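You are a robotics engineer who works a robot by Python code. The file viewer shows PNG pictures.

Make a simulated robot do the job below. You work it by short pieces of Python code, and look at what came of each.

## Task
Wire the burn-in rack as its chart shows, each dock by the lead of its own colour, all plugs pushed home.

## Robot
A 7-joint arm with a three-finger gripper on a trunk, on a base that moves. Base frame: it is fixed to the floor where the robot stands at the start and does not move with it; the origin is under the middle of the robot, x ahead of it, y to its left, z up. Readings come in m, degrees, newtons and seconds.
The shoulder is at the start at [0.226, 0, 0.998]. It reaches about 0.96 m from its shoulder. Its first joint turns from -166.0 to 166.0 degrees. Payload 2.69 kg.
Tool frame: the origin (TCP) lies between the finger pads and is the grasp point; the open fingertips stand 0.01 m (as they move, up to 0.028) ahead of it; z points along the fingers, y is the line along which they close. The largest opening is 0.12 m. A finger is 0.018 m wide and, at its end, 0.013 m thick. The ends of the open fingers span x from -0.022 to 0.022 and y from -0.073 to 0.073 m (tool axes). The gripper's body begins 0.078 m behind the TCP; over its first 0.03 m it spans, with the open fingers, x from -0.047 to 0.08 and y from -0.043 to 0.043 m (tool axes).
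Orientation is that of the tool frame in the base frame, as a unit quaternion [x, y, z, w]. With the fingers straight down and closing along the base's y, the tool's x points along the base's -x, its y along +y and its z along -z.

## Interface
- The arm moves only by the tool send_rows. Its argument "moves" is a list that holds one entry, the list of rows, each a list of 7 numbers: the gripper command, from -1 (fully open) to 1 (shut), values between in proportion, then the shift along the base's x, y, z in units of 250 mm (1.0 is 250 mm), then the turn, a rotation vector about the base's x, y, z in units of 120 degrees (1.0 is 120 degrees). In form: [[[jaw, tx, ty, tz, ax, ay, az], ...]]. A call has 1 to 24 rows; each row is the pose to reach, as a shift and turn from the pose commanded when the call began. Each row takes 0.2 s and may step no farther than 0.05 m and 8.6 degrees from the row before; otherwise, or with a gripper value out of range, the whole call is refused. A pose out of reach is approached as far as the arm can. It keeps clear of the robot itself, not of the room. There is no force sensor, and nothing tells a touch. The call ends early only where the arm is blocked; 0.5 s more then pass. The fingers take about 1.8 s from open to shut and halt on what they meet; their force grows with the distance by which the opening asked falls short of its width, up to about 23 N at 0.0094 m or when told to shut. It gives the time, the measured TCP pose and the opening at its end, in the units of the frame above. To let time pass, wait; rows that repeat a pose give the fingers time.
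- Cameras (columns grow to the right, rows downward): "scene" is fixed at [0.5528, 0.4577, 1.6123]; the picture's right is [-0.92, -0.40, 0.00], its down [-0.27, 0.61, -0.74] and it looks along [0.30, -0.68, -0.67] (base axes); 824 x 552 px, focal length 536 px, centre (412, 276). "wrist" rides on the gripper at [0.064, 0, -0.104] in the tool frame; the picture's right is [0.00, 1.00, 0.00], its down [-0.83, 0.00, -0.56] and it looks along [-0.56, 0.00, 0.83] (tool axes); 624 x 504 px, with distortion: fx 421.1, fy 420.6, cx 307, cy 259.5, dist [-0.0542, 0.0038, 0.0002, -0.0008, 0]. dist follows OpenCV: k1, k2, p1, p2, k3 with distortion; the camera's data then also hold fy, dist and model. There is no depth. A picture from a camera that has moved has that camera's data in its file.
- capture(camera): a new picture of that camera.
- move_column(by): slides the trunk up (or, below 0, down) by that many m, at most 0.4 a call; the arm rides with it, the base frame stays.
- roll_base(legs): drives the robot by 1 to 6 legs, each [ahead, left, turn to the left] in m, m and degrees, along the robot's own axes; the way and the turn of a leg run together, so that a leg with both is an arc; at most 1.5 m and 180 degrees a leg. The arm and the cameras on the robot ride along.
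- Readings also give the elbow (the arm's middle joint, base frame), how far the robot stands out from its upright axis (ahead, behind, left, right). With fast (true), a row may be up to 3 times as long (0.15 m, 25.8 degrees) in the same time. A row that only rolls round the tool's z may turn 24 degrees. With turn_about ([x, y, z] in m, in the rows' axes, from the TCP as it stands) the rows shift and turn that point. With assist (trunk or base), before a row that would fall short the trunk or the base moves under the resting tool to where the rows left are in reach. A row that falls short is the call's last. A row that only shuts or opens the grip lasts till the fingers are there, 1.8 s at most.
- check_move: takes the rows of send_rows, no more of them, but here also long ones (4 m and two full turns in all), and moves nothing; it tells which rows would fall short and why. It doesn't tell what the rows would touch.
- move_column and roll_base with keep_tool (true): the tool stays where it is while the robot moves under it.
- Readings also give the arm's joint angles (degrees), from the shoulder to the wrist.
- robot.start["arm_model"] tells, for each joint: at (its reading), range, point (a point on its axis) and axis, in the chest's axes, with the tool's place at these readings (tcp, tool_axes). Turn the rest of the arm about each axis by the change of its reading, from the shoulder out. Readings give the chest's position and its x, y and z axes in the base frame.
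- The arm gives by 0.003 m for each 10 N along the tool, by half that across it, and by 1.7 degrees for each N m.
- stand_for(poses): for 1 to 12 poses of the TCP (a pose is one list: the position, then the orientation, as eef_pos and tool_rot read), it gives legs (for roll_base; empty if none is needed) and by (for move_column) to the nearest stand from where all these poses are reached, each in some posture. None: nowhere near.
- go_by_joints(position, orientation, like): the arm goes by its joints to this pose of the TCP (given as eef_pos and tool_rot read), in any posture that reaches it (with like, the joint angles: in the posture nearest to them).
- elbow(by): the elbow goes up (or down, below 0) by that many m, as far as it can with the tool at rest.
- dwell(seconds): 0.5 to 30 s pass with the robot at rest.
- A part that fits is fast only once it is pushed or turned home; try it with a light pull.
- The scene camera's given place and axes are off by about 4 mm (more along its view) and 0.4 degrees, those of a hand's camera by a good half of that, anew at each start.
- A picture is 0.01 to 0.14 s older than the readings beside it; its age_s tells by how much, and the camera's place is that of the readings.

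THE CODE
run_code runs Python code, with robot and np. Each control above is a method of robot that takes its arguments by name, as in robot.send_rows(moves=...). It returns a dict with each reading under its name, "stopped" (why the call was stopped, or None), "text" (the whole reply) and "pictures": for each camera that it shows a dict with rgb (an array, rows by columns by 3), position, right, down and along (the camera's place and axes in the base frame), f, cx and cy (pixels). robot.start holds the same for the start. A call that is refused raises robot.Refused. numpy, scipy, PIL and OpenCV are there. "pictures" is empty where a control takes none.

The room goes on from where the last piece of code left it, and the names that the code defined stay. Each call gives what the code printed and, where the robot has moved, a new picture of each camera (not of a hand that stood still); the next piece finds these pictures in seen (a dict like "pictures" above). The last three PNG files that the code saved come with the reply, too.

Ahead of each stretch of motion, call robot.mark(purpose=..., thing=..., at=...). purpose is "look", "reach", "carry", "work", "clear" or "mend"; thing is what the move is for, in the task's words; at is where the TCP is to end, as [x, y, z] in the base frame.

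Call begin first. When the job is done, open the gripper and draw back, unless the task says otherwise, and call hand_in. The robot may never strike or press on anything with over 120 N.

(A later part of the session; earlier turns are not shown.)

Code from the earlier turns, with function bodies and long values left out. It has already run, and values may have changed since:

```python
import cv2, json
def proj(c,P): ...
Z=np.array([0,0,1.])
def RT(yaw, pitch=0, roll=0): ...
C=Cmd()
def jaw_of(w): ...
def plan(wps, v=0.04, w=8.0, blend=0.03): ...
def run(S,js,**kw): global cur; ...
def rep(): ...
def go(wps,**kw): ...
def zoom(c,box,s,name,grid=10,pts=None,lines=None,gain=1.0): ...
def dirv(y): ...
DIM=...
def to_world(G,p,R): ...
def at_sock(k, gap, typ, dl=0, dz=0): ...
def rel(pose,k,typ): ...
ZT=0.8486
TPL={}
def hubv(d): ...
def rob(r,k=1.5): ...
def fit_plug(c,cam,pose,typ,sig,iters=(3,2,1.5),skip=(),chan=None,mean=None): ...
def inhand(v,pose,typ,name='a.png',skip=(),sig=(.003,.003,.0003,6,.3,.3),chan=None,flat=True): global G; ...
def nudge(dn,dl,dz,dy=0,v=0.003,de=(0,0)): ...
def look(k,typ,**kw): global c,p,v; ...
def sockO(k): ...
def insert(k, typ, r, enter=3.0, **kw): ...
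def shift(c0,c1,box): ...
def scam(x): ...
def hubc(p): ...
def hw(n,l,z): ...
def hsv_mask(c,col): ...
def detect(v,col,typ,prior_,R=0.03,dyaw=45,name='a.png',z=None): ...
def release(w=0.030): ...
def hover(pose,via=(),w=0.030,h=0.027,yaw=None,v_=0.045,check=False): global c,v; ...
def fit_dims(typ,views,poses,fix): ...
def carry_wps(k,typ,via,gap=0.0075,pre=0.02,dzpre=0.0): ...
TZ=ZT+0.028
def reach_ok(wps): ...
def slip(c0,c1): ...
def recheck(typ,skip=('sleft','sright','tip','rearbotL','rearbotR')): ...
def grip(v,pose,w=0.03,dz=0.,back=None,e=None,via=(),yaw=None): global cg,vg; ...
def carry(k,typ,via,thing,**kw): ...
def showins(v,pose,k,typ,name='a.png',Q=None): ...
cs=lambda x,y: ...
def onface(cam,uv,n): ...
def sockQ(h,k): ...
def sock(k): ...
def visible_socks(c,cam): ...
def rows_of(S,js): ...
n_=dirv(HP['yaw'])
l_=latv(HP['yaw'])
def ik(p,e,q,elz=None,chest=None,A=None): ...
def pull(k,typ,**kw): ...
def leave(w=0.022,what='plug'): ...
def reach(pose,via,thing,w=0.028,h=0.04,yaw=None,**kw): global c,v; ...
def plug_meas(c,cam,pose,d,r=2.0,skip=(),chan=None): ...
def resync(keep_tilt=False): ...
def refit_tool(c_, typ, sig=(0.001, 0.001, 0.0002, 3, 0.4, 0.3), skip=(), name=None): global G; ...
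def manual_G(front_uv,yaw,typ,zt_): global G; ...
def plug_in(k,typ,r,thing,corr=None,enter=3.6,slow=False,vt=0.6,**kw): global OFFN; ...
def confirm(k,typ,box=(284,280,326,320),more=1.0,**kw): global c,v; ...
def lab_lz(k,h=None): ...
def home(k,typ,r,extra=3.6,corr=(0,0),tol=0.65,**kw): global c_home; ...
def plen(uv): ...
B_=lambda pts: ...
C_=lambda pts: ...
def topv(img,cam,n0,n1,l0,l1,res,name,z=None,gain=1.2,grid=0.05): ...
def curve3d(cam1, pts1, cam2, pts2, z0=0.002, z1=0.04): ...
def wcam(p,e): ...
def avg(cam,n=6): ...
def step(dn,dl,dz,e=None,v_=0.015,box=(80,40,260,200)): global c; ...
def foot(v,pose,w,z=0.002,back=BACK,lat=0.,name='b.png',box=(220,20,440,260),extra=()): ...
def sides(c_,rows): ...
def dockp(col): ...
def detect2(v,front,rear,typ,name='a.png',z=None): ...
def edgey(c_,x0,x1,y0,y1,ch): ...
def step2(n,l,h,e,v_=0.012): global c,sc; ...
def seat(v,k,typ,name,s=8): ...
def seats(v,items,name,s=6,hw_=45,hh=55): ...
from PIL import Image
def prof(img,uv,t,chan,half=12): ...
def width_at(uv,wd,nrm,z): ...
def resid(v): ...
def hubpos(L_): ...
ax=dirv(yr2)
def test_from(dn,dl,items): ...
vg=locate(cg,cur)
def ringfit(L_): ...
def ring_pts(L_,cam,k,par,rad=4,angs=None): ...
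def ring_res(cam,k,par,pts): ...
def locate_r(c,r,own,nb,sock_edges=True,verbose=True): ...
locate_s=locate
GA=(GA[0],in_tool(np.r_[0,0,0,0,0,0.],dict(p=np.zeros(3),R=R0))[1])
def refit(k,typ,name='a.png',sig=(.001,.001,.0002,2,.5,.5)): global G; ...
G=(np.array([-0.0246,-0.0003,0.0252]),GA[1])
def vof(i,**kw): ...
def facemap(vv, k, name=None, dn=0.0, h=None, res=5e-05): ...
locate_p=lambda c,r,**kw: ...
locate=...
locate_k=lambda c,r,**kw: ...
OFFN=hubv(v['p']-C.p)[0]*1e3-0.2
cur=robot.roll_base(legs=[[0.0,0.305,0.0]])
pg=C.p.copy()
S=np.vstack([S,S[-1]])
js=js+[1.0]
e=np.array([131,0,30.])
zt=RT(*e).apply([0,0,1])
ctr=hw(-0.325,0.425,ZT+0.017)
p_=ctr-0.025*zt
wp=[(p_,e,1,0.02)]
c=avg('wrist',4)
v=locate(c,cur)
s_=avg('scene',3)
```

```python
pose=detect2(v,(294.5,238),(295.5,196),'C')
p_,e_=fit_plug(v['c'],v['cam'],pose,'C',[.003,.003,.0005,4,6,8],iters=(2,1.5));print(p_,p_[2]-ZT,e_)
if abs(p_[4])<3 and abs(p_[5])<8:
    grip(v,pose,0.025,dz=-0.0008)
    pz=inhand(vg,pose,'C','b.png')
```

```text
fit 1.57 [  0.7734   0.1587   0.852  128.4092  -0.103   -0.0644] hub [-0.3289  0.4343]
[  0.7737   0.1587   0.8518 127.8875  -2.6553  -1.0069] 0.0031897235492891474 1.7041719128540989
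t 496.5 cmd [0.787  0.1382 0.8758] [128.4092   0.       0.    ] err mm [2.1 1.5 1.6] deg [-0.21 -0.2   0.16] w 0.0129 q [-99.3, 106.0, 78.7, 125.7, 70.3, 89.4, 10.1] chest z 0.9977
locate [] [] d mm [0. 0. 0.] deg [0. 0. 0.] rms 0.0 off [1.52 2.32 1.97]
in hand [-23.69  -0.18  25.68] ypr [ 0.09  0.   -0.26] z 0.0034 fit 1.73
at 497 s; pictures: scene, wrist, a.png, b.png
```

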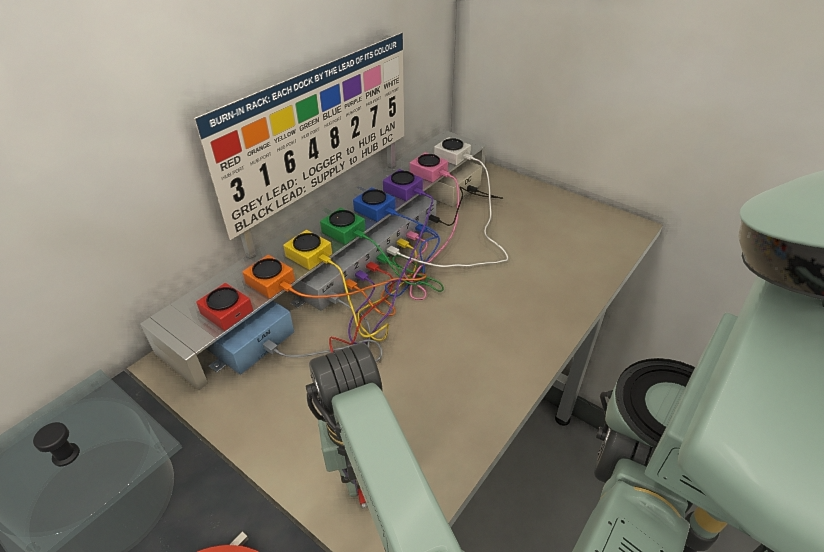

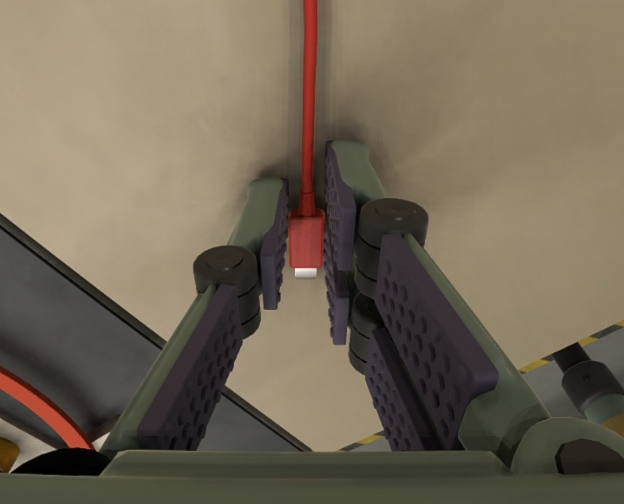

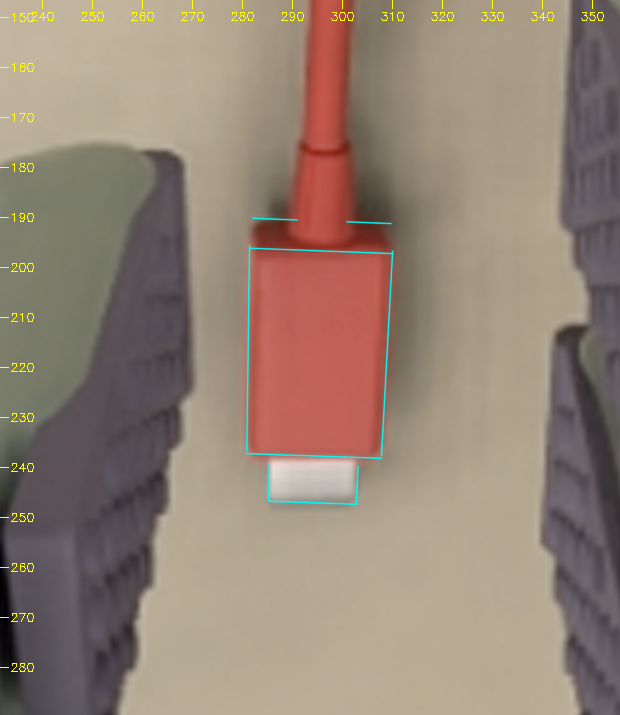

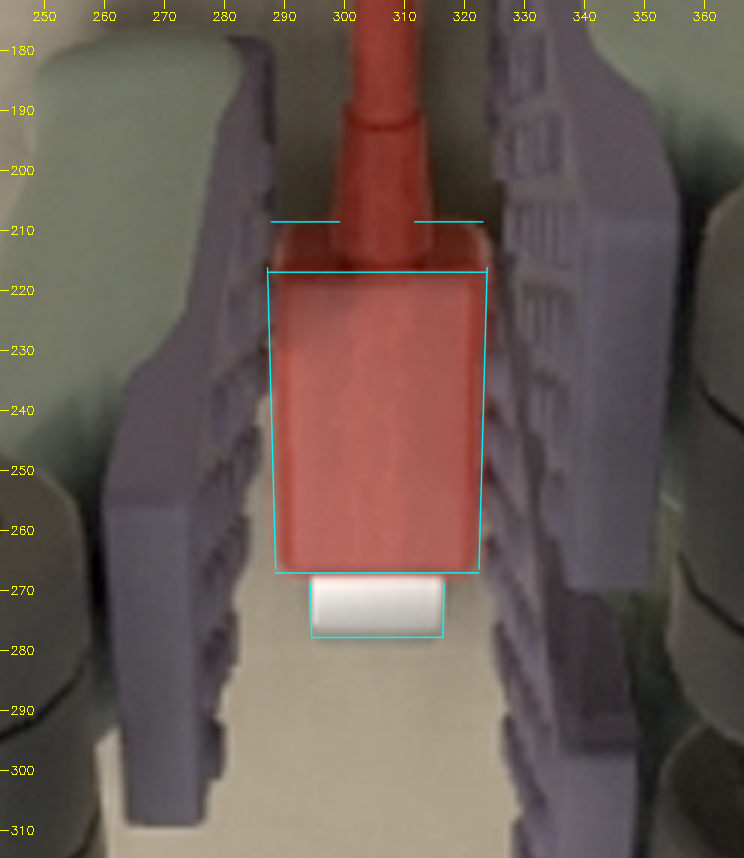

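```python
OFF=np.array([0.0010,0.0022,0.0005])
via=[(C.p+0.028*Z+0.004*n_,[123,0,0],1,0.03),(hw(-0.26,0.425,TZ+0.08),[75,0,0],1),(hw(-0.15,0.39,TZ+0.11),[15,0,0],1),(hw(-0.06,0.356,TZ+0.112),[-11,0,0],1)]
r=carry('red','C',via,'red lead small plug',pre=0.008,dzpre=0.008,ks=['red'])
resid(v)
locate_d=lambda c,r,**kw: locate_r(c,r,'red',['orange'],False)
v=locate_d(c,cur);r=rel(to_world(G,v['p'],v['R']),'red','C');print(np.round(r,2))
s_=avg('scene',4);zoom(s_,(240,240,460,440),5,'c.png',grid=20,gain=1.2)
```

```text
t 501.4 cmd [ 1.0653 -0.0006  0.9709] [-13.717   0.      0.   ] err mm [1.1 2.2 1.3] deg [-0.06  0.02  0.81] w 0.0129 q [-42.7, 106.3, 81.4, 58.7, 80.9, 105.7, 161.9] chest z 0.9985
locate ['red'] [] d mm [-0.71 -0.21  0.6 ] deg [-0.  0. -0.] rms 1.96 off [-0.47  0.6   1.88]
gap,lat,vert,yaw,pitch,roll [ 8.41 -1.56  1.39 -0.07  0.02  0.55]
[(('red', 0), 0.3), (('red', 1), 0.18), (('red', 2), 0.31), (('red', 3), 0.2)]
[] []
locate_r d mm [-0.37 -0.39  0.15] deg [-0.  0. -0.] [('red', 44, 0.04), ('orange', 19, 0.06)] off [-0.1   0.51  1.43]
[ 8.04 -1.65  0.94 -0.07  0.02  0.54]
at 501 s; pictures: scene, wrist, a.png, c.png
```

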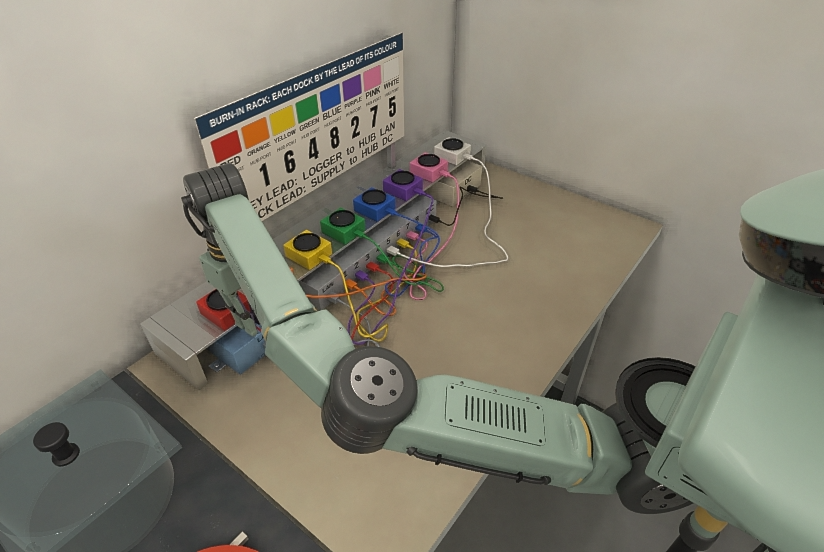

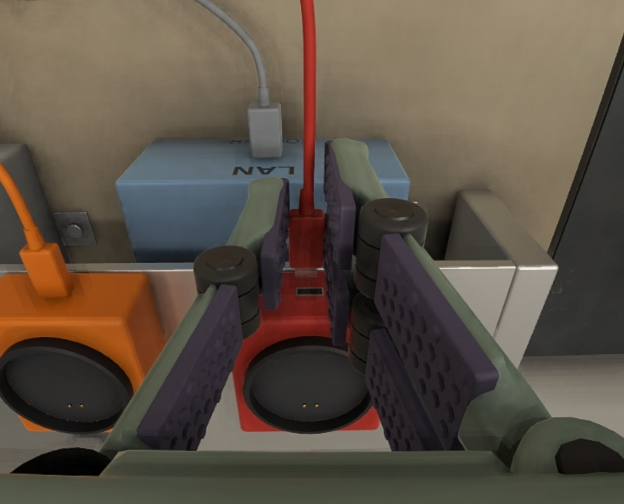

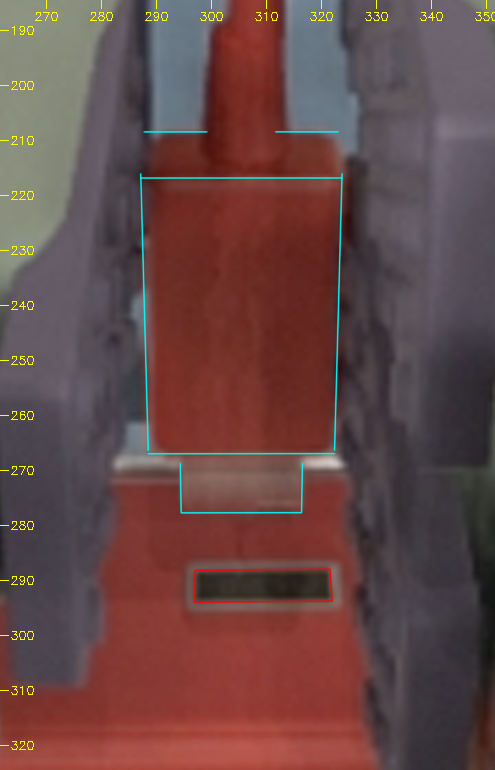

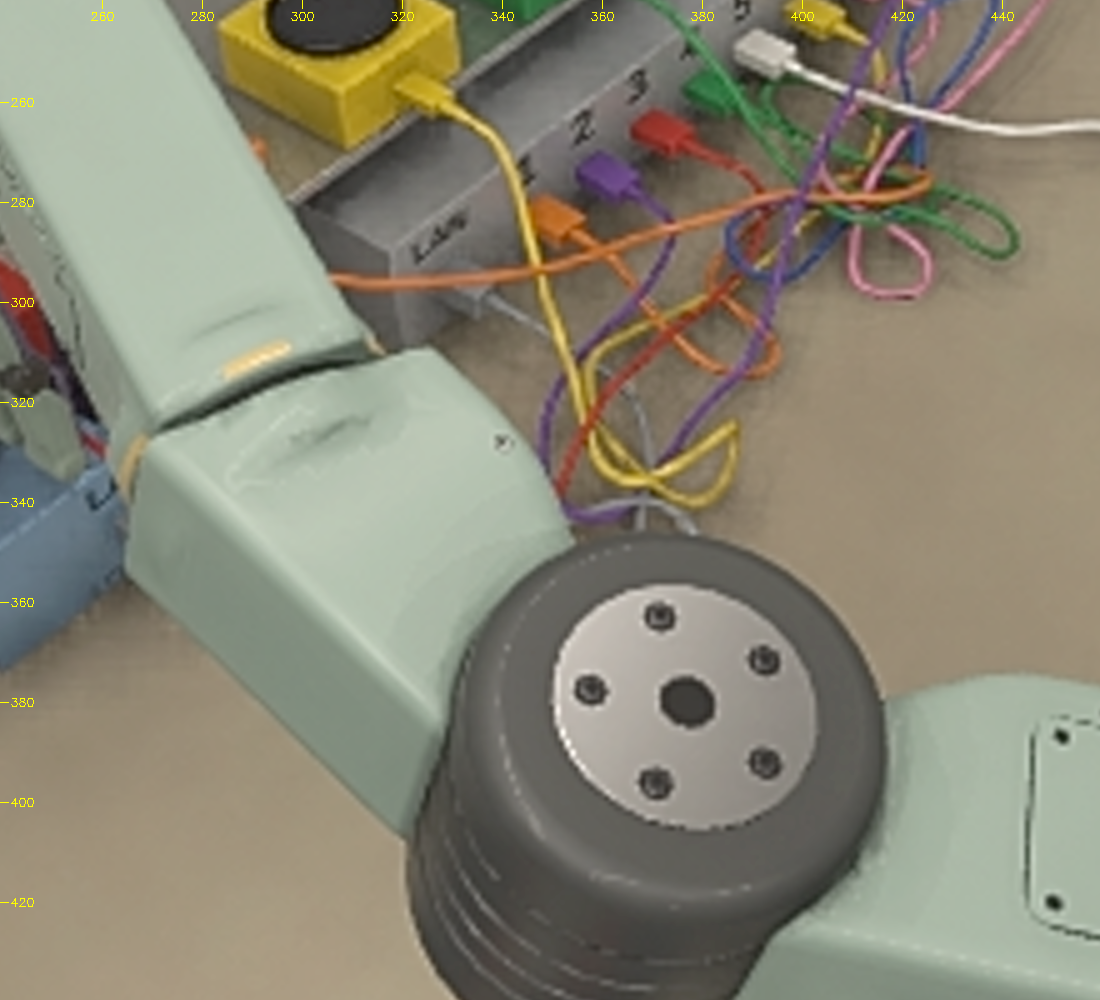

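```python
key='red'
robot.mark(purpose='work',thing='red lead small plug into red dock',at=[float(x) for x in C.p+0.0142*n_])
nudge(4.9,1.1,-0.45)
locate=locate_d
try: r=look(key,'C')
finally: locate=locate_s
```

```text
t 502.4 cmd [ 1.0703 -0.0007  0.9705] [-13.717   0.      0.   ] err mm [-0.1  1.2  0.9] deg [-0.06  0.02  0.81] w 0.0129 q [-41.7, 106.2, 81.9, 56.7, 81.3, 105.7, 162.8] chest z 0.9986
locate_r d mm [0.34 0.79 0.8 ] deg [ 0.01 -0.   -0.  ] [('red', 44, 0.05), ('orange', 27, 0.18)] off [-0.1   1.18  1.21]
gap,lat,vert,yaw,pitch,roll [ 3.14  0.12  0.28 -0.07  0.02  0.55]
at 502 s; pictures: scene, wrist, a.png
```

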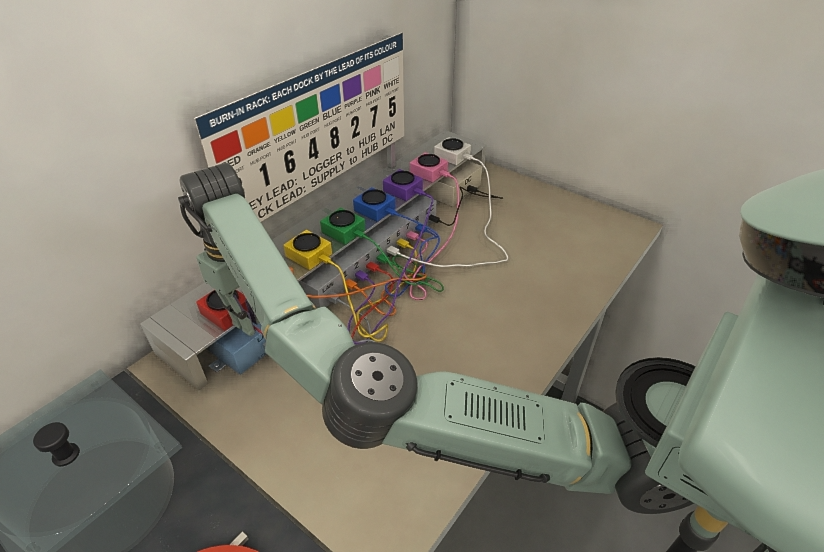

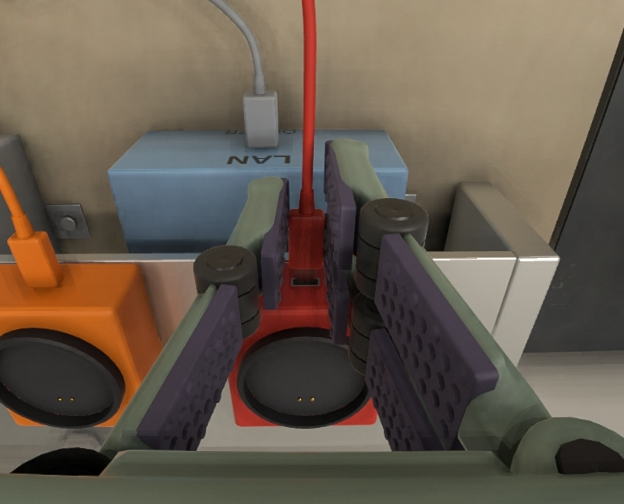

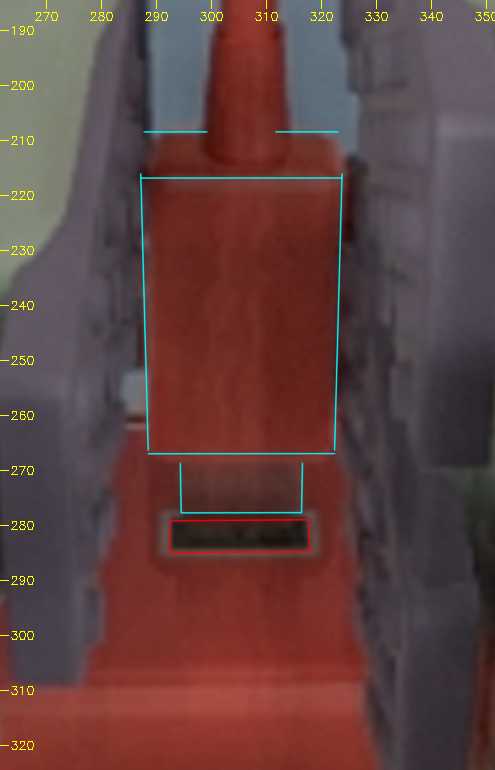

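```python
import inspect
locate=locate_d
try:
    r=plug_in(key,'C',r,None,corr=(0.2,-0.15),enter=3.5,slow=True)
finally:
    locate=locate_s
print(r)
```

```text
t 503.4 cmd [ 1.0771 -0.0026  0.9706] [-13.67   0.     0.  ] err mm [-3.1  2.3  1.8] deg [-0.11 -0.56  0.85] w 0.0129 q [-40.1, 106.3, 82.4, 53.9, 81.6, 106.3, 164.2] chest z 1.0
locate_r d mm [-0.08 -0.29 -0.5 ] deg [-0.01  0.    0.  ] [('red', 44, 0.1), ('orange', 25, 0.09)] off [-3.09  1.8   1.49]
gap,lat,vert,yaw,pitch,roll [-0.64  0.55  0.4  -0.06 -0.56  0.59]
DID NOT ENTER
[-0.6411  0.5549  0.3997 -0.0596 -0.5627  0.5865]
at 503 s; pictures: scene, wrist, a.png
```

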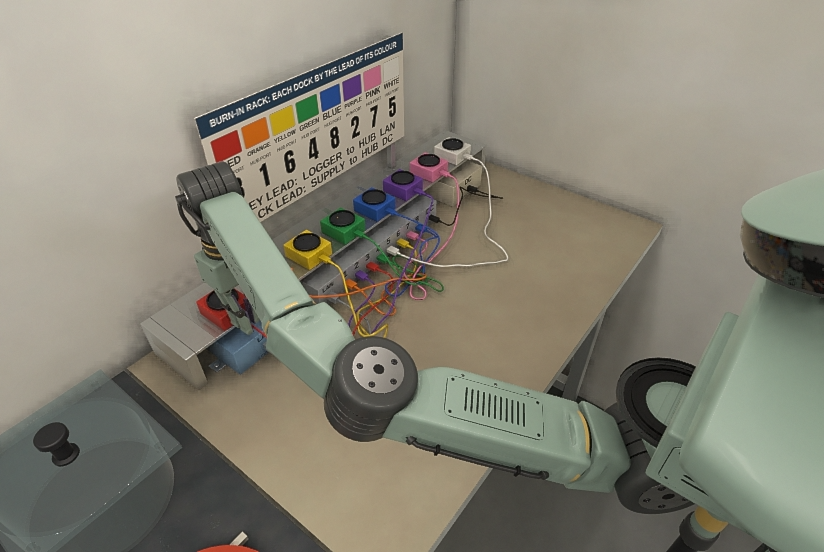

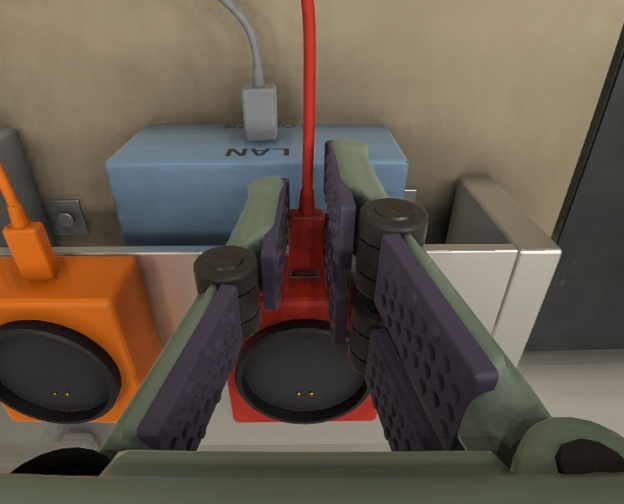

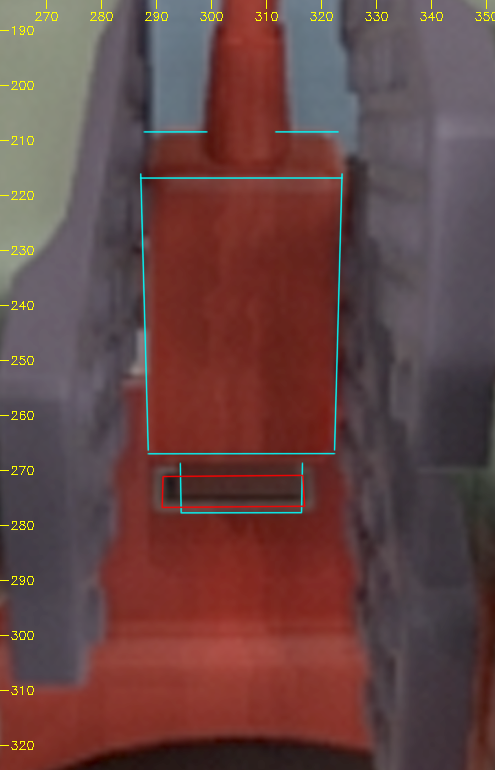

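```python
locate=locate_d
try:
    print('OFFN',OFFN,'lag',hubv(v['p']-C.p)[0]*1e3-OFFN)
    nudge(0.4,-0.8,0)
    r=look(key,'C')
    print('lag',hubv(v['p']-C.p)[0]*1e3-OFFN)
finally:
    locate=locate_s
```

```text
OFFN -0.0975391864962896 lag -2.994434356941124
t 503.8 cmd [ 1.0773 -0.0034  0.9706] [-13.67   0.     0.  ] err mm [-3.   2.9  1.8] deg [-0.11 -0.69  0.95] w 0.0129 q [-39.9, 106.3, 82.5, 53.7, 81.6, 106.4, 164.2] chest z 1.0
locate_r d mm [-0.01 -0.06 -0.23] deg [-0.03  0.01  0.01] [('red', 43, 0.15), ('orange', 24, 0.0)] off [-3.18  2.53  1.63]
gap,lat,vert,yaw,pitch,roll [-0.9   0.53  0.48 -0.05 -0.69  0.67]
lag -3.081351468289434
at 504 s; pictures: scene, wrist, a.png
```

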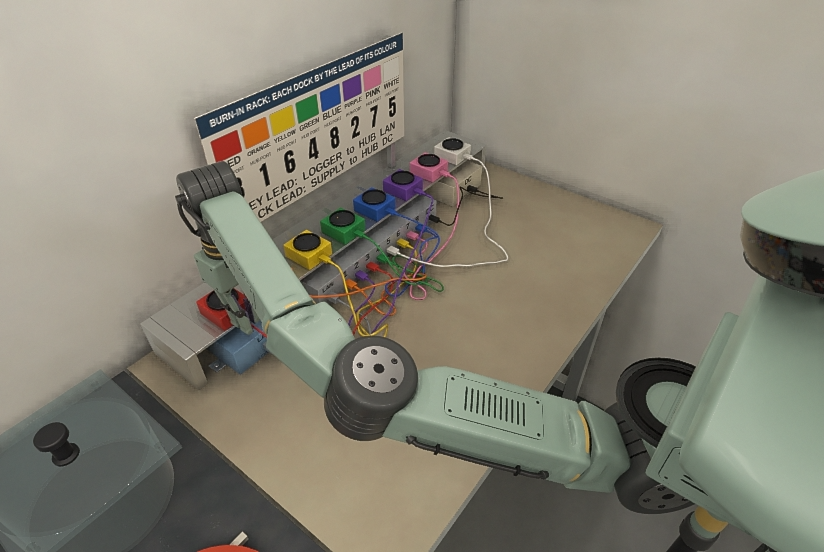

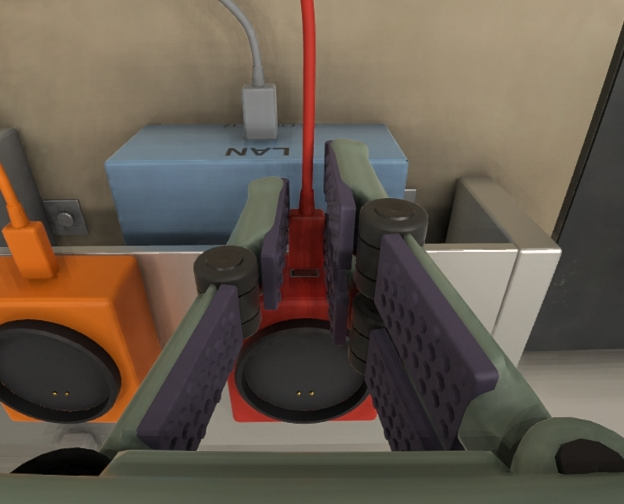

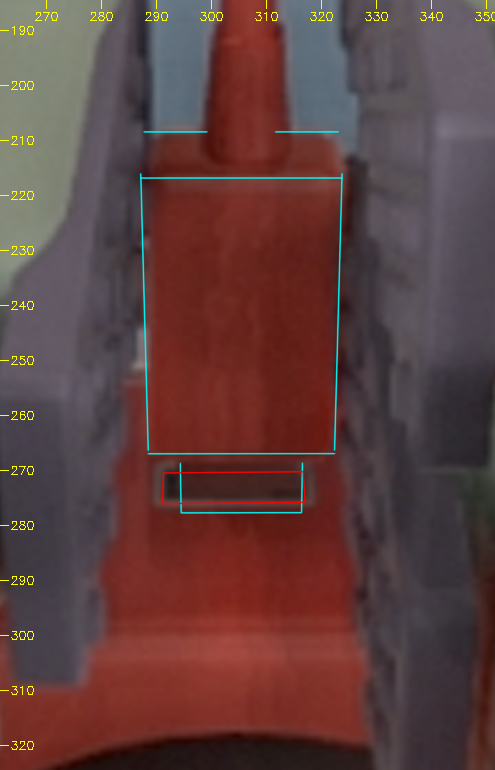

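```python
ca=avg('wrist',6)
print(type(ca))
Image.fromarray(zoom(ca,(280,258,330,290),18,None,grid=0,gain=2.6)).save('z.png')
print(DIM['C'])
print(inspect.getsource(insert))
```

```text
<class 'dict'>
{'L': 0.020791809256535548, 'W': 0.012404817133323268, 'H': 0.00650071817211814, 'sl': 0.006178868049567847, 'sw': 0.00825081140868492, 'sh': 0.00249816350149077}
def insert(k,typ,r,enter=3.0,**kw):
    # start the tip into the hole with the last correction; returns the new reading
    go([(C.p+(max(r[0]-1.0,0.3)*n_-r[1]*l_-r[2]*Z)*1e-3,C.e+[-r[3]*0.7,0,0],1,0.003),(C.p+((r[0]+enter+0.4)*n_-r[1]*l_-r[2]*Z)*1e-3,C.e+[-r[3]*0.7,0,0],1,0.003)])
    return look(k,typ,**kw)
at 504 s; pictures: z.png
```

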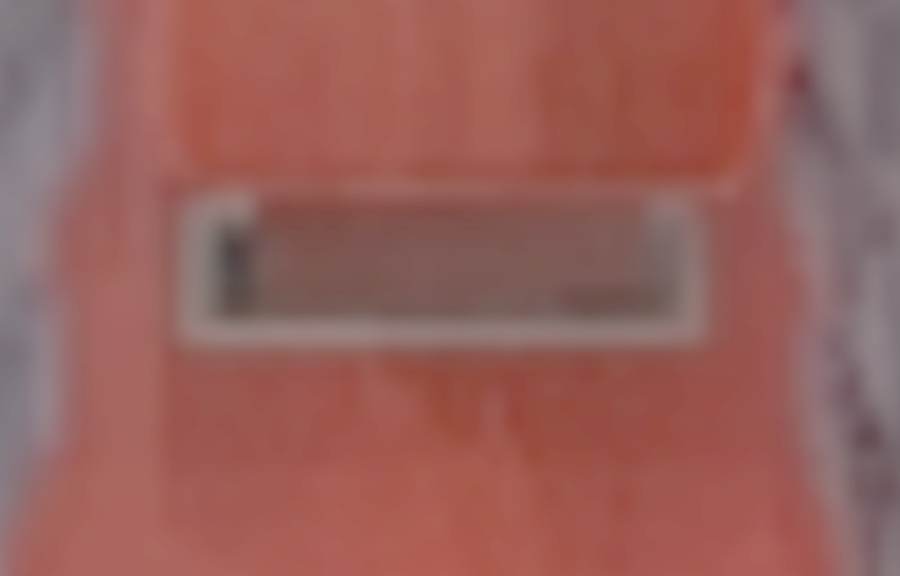

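```python
locate=locate_d
try:
    r=home(key,'C',r,corr=(-0.8,0))
finally:
    locate=locate_s
```

```text
t 504.5 cmd [ 1.0828 -0.004   0.9706] [-13.67   0.     0.  ] err mm [-3.2  3.4  0.5] deg [-0.1  -1.02  0.8 ] w 0.0129 q [-38.7, 106.3, 82.9, 51.3, 81.9, 106.8, 165.4] chest z 1.0
locate_r d mm [-0.48 -0.63  0.44] deg [ 0.01 -0.   -0.01] [('red', 40, 0.02), ('orange', 24, 0.18)] off [-4.64  1.54  1.73]
gap,lat,vert,yaw,pitch,roll [-4.79  0.27  0.4  -0.07 -1.01  0.55]
press 30 N; shoulder gap 1.1
NOT HOME
at 504 s; pictures: scene, wrist, a.png
```

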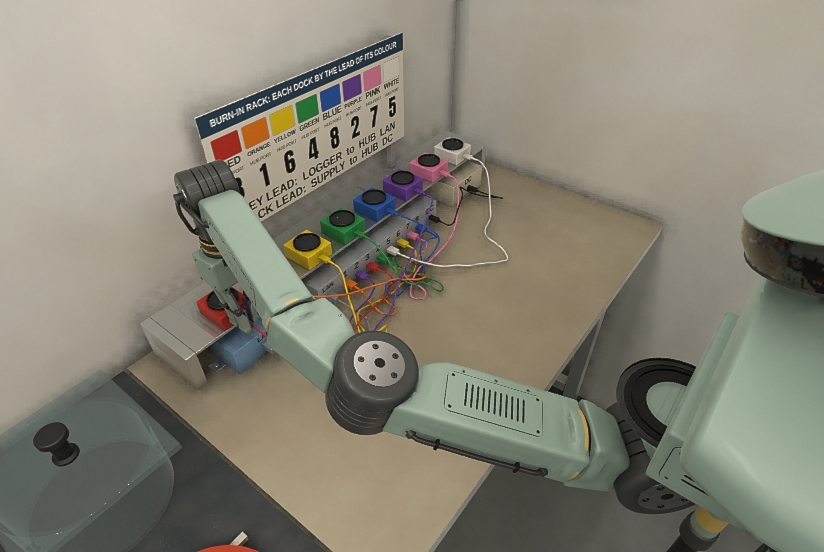

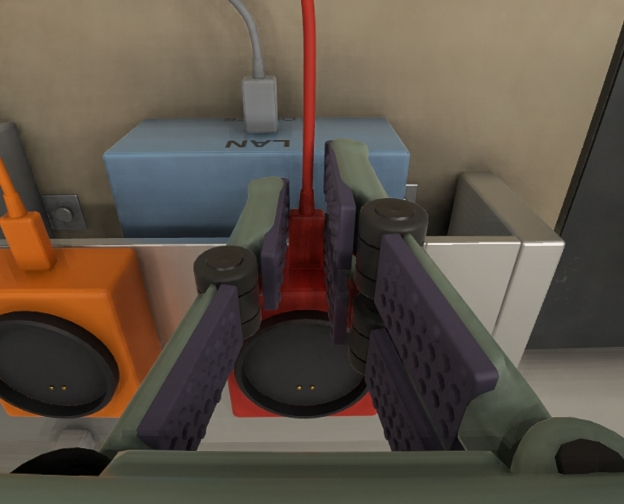

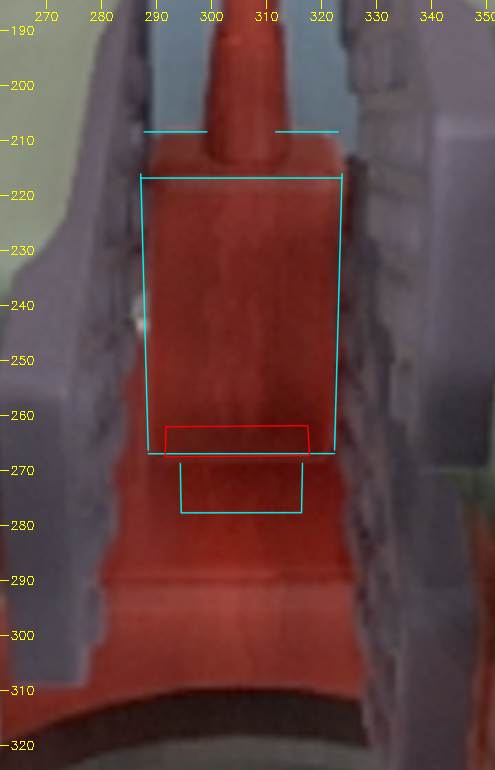

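```python
locate=locate_r if False else locate_d
try:
    c0=c
    nudge(1.2,0,0);r=look(key,'C');print('shift',np.round(shift(c0,c,(284,280,326,320)),2),'press',-(hubv(v['p']-C.p)[0]*1e3-OFFN)/0.15)
finally:
    locate=locate_s
ca=avg('wrist',4)
Image.fromarray(zoom(ca,(270,245,340,325),11,None,grid=10,gain=2.2)).save('z.png')
```

```text
t 504.8 cmd [ 1.084  -0.0042  0.9706] [-13.67   0.     0.  ] err mm [-4.2  3.6  0.6] deg [-0.1  -1.35  0.65] w 0.0129 q [-38.2, 106.3, 83.0, 50.5, 81.9, 107.1, 165.8] chest z 1.0001
locate_r d mm [-0.55 -0.11  0.18] deg [ 0.05 -0.01 -0.03] [('red', 40, -0.04), ('orange', 24, 0.34)] off [-5.83  1.57  2.1 ]
gap,lat,vert,yaw,pitch,roll [-4.65  0.25  0.6  -0.09 -1.35  0.43]
shift [-0.1  -0.26] press 38.19351590661423
at 505 s; pictures: scene, wrist, a.png, z.png
```

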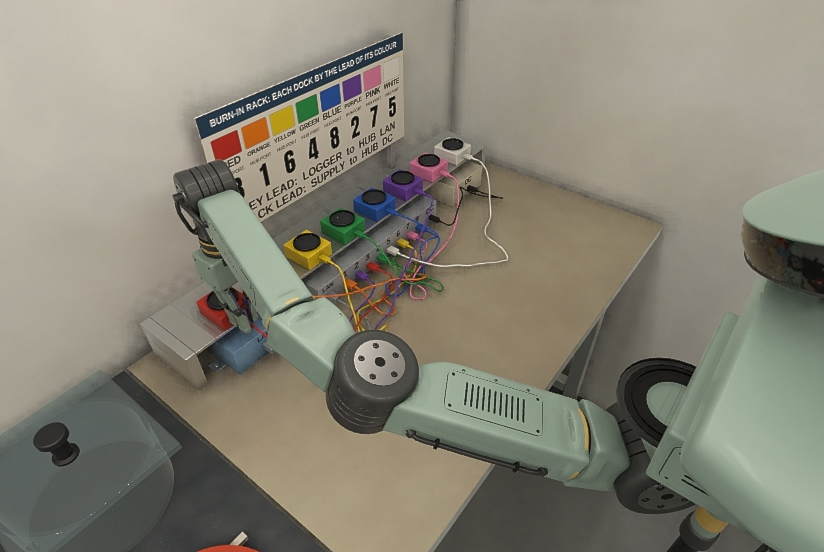

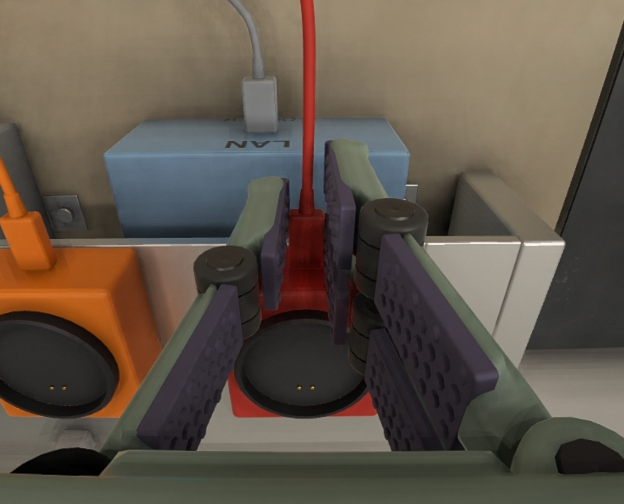

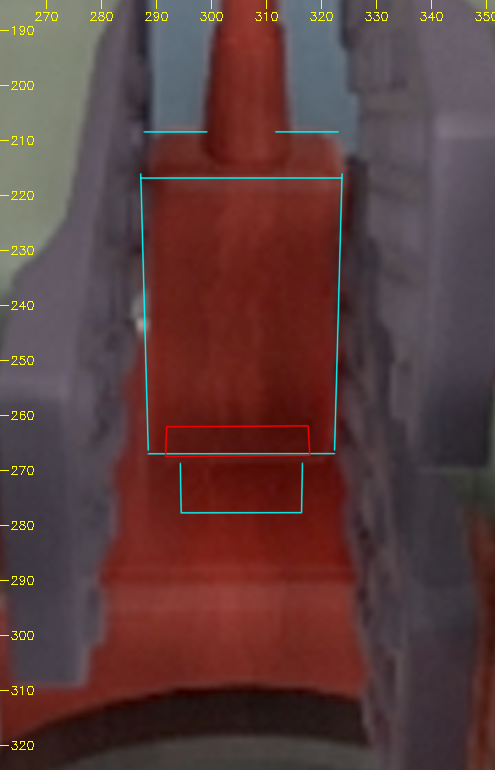

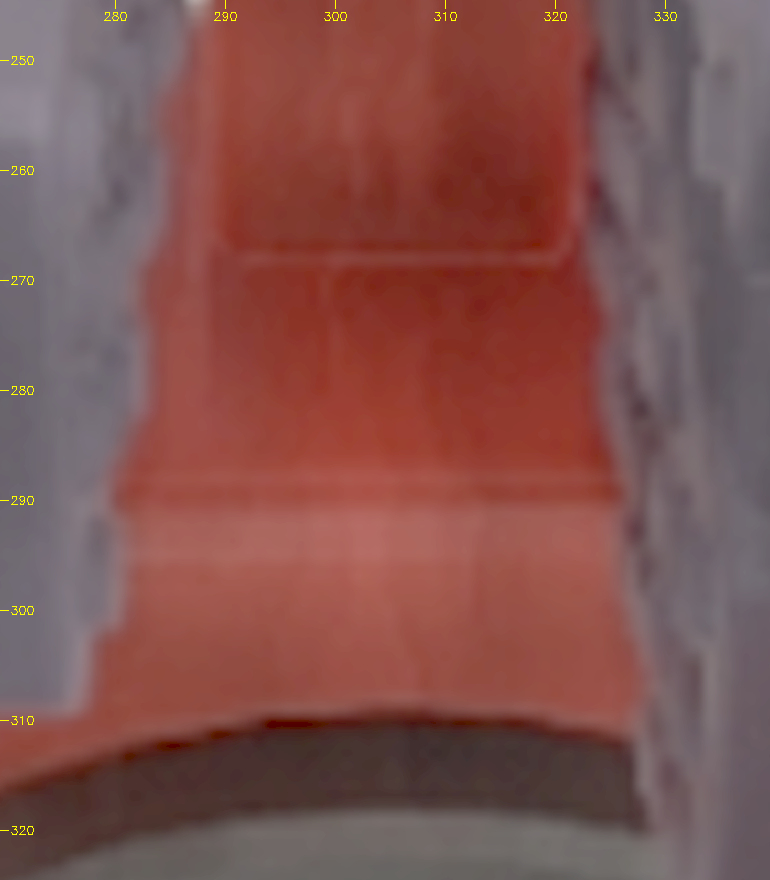

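```python
locate=locate_d
try:
    c0=c
    r=pull(key,'C');print('shift',np.round(shift(c0,c,(284,280,326,320)),2))
finally:
    locate=locate_s
ca=avg('wrist',4)
Image.fromarray(zoom(ca,(270,245,340,325),11,None,grid=10,gain=2.2)).save('z.png')
vv=dict(v);vv['c']=ca
seats(vv,[('orange','C'),('LOG','R')],'s.png',s=7,hw_=45,hh=55)
```

```text
t 505.5 cmd [ 1.0774 -0.0027  0.9706] [-13.67   0.     0.  ] err mm [1.9 2.1 0.1] deg [ 0.   -0.2   0.67] w 0.0129 q [-39.6, 106.2, 82.5, 53.1, 81.8, 106.0, 164.4] chest z 1.0
locate_r d mm [-0.72  0.16  0.2 ] deg [ 0.12 -0.01 -0.04] [('red', 40, -0.08), ('orange', 25, 0.37)] off [0.68 1.49 1.12]
gap,lat,vert,yaw,pitch,roll [-4.94  0.26  0.21  0.01 -0.21  0.53]
pull 5 N; shoulder gap 1.08
shift [0.1  0.35]
at 506 s; pictures: scene, wrist, a.png, z.png, s.png
```

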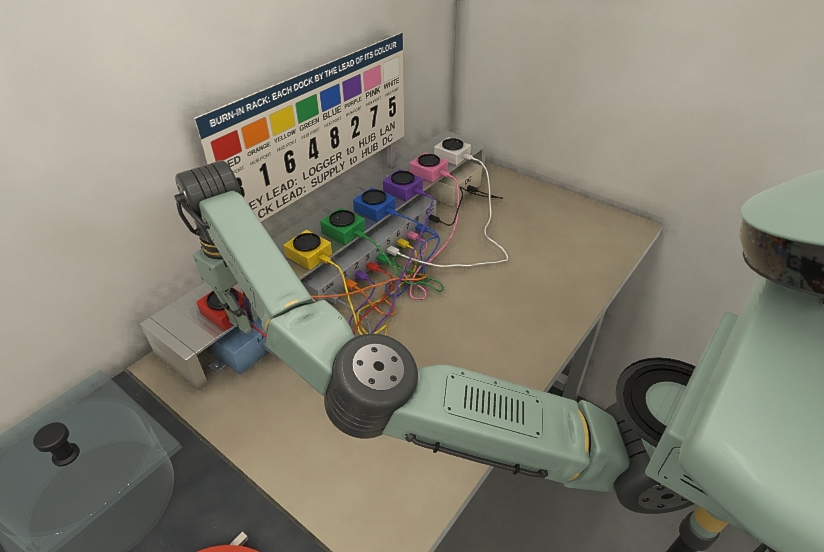

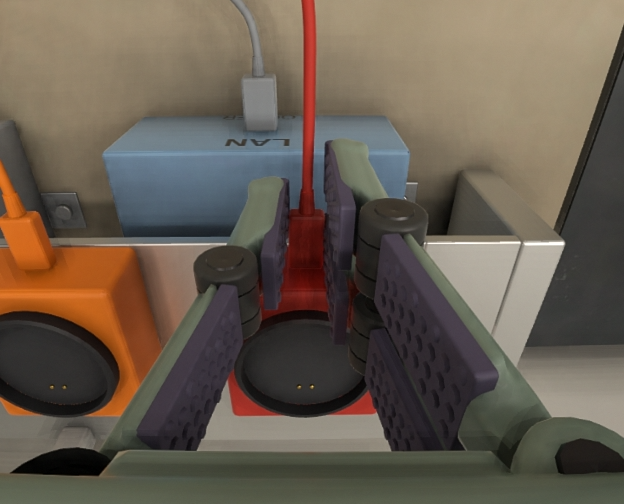

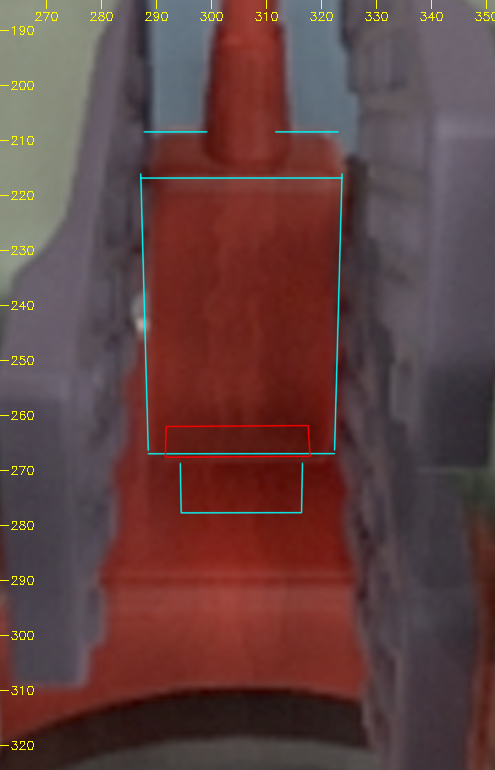

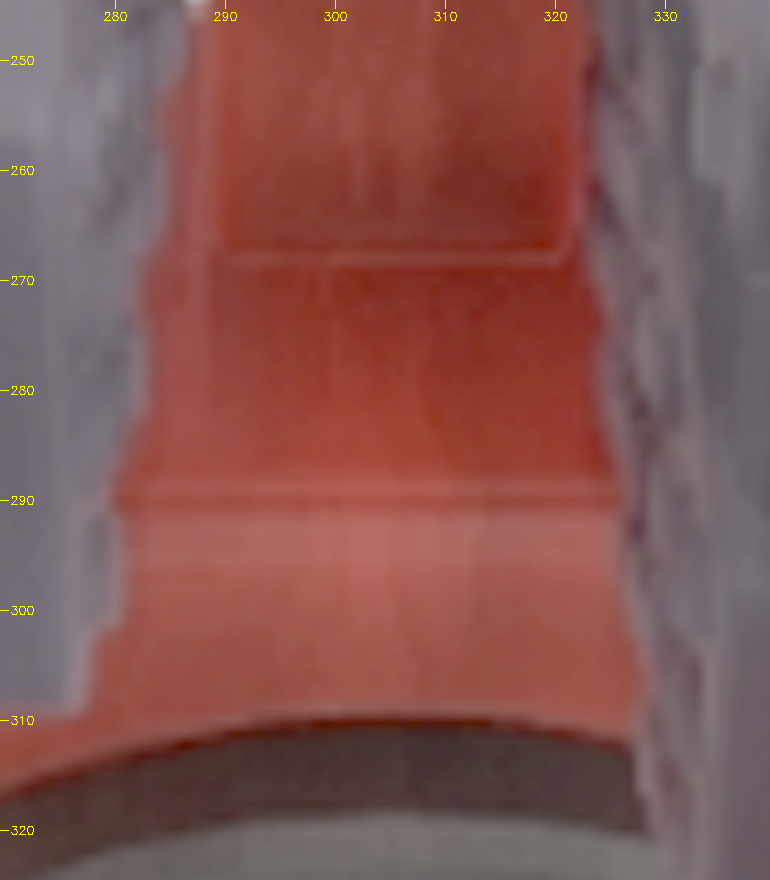

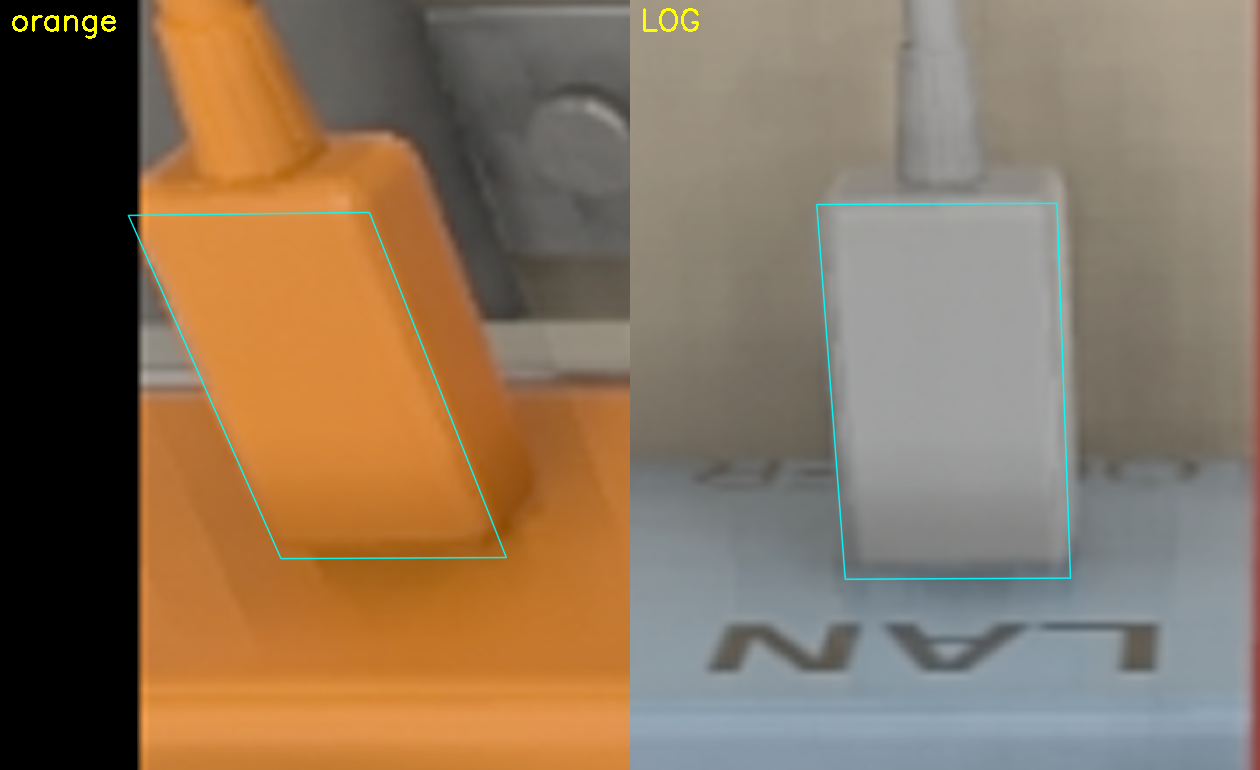

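```python
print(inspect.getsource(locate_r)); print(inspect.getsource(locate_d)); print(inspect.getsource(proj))
def prof(vv,k,typ,lo=-30,hi=8,ls=(-2,2),hs=None):
    s_=at_sock(k,-DIM[typ]['sl'],typ);d=DIM[typ];o=s_[:3]
    ns=np.arange(lo,hi,0.1)
    out=[]
    img=vv['c']['rgb'].astype(np.float32)
    for l in np.linspace(ls[0],ls[1],9):
        P=o+ns[:,None]*1e-3*n_+l*1e-3*l_+(d['H']/2 if hs is None else hs)*Z
        u=proj(vv['cam'],P).astype(np.float32)
        out.append(cv2.remap(img,u[None,:,0],u[None,:,1],cv2.INTER_CUBIC)[0])
    return ns,np.mean(out,0)
import matplotlib
matplotlib.use('Agg')
import matplotlib.pyplot as plt
fig,ax=plt.subplots(3,1,figsize=(12,9))
for a,(k,t) in zip(ax,[('red','C'),('orange','C'),('LOG','R')]):
    ns,pr=prof(vv,k,t,hi=25)
    for j,cc in enumerate('rgb'): a.plot(ns,pr[:,j],cc)
    a.set_title(k);a.grid();a.set_xticks(np.arange(-30,25,2))
plt.tight_layout();plt.savefig('p.png')
```

```text
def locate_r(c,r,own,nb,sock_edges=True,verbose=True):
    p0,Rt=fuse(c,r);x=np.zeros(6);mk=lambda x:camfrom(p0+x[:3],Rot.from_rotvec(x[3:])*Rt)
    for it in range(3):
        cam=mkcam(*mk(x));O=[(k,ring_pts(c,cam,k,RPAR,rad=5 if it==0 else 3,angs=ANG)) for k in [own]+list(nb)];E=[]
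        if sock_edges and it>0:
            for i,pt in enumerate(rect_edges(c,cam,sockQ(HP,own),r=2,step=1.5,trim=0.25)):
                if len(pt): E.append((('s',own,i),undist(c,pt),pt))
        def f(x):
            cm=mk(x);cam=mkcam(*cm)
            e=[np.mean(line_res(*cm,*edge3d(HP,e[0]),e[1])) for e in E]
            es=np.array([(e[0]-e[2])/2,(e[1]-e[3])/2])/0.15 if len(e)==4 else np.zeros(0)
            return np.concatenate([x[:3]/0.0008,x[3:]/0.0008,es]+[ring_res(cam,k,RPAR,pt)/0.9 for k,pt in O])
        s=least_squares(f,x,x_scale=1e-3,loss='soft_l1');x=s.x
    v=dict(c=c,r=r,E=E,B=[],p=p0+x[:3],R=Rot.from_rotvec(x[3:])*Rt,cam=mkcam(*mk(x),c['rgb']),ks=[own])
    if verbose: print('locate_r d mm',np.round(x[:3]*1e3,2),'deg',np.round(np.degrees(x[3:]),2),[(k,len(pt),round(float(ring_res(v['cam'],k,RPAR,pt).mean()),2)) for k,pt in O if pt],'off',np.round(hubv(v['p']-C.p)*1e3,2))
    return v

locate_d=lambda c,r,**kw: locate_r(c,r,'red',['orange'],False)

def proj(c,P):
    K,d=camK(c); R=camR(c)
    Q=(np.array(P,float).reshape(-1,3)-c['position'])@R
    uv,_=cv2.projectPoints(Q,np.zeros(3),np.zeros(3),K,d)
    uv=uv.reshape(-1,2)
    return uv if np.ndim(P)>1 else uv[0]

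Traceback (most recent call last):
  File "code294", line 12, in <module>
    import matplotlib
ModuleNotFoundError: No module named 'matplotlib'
at 506 s; pictures: none, as the robot has not moved
```

```python
def plotprof(items,name,lo=-30,hi=25):
    ims=[]
    for title,ns,pr in items:
        W_,H_=1320,300;im=np.full((H_,W_,3),255,np.uint8)
        X=lambda n:(n-lo)/(hi-lo)*W_
        for n in range(lo,hi+1):
            cv2.line(im,(int(X(n)),0),(int(X(n)),H_),(225,225,225) if n%5 else (170,170,170),1)
            if n%5==0: cv2.putText(im,str(n),(int(X(n))+2,H_-5),0,0.45,(0,0,0),1)
        for j,cc in enumerate([(220,0,0),(0,160,0),(0,0,220)]):
            y=pr[:,j];y=(y-y.min())/(np.ptp(y)+1e-6)
            cv2.polylines(im,[np.c_[X(ns),H_-20-y*(H_-40)].astype(np.int32)],False,cc,1,cv2.LINE_AA)
        cv2.putText(im,title,(5,20),0,0.6,(0,0,0),2);ims.append(im)
    Image.fromarray(np.vstack(ims)).save(name)
plotprof([(k,)+prof(vv,k,t,hi=25) for k,t in [('red','C'),('orange','C'),('LOG','R')]],'p.png')
```

```text
at 506 s; pictures: p.png
```

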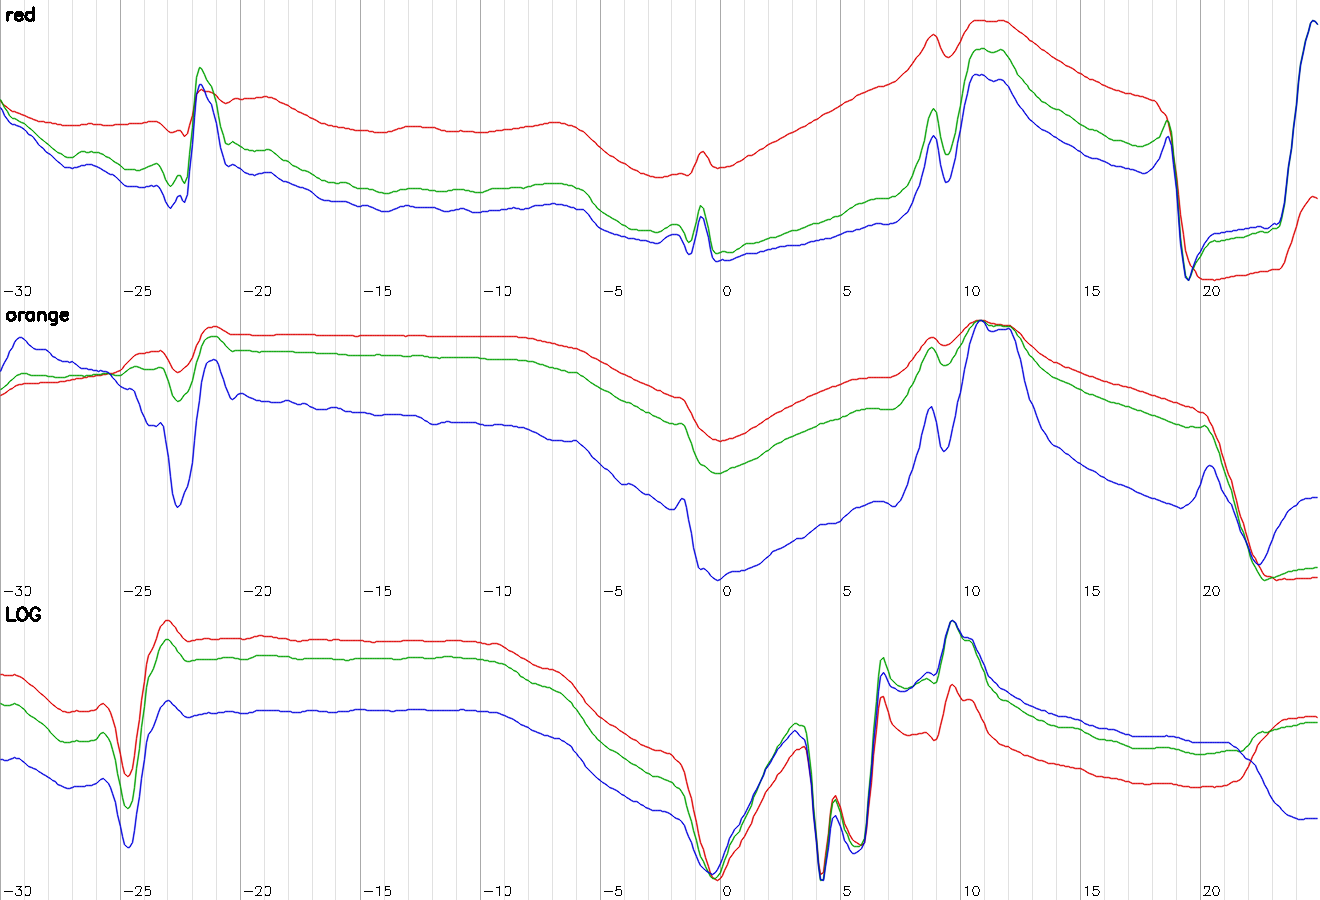

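```python
print(list(TPL.keys()) if isinstance(TPL,dict) else type(TPL))
print(GA, DIM['A'])
cs=avg('scene',6)
Image.fromarray(zoom(cs,(290,220,450,350),7,None,grid=0,gain=1.3)).save('z.png')
```

```text
['1', '2', '3', '4', '5', '6', '7', '8', 'DC', 'LAN', 'LOG', 'SUP']
(array([-0.0244, -0.0002,  0.0255]), Rotation.from_matrix(array([[-1., -0.,  0.],
                            [ 0.,  1., -0.],
                            [ 0.,  0., -1.]]))) {'L': 0.023155101229557055, 'W': 0.01570121650578497, 'H': 0.008025423492087416, 'sl': 0.0086, 'sw': 0.011422398226058204, 'sh': 0.004496683452457226}
at 506 s; pictures: z.png
```

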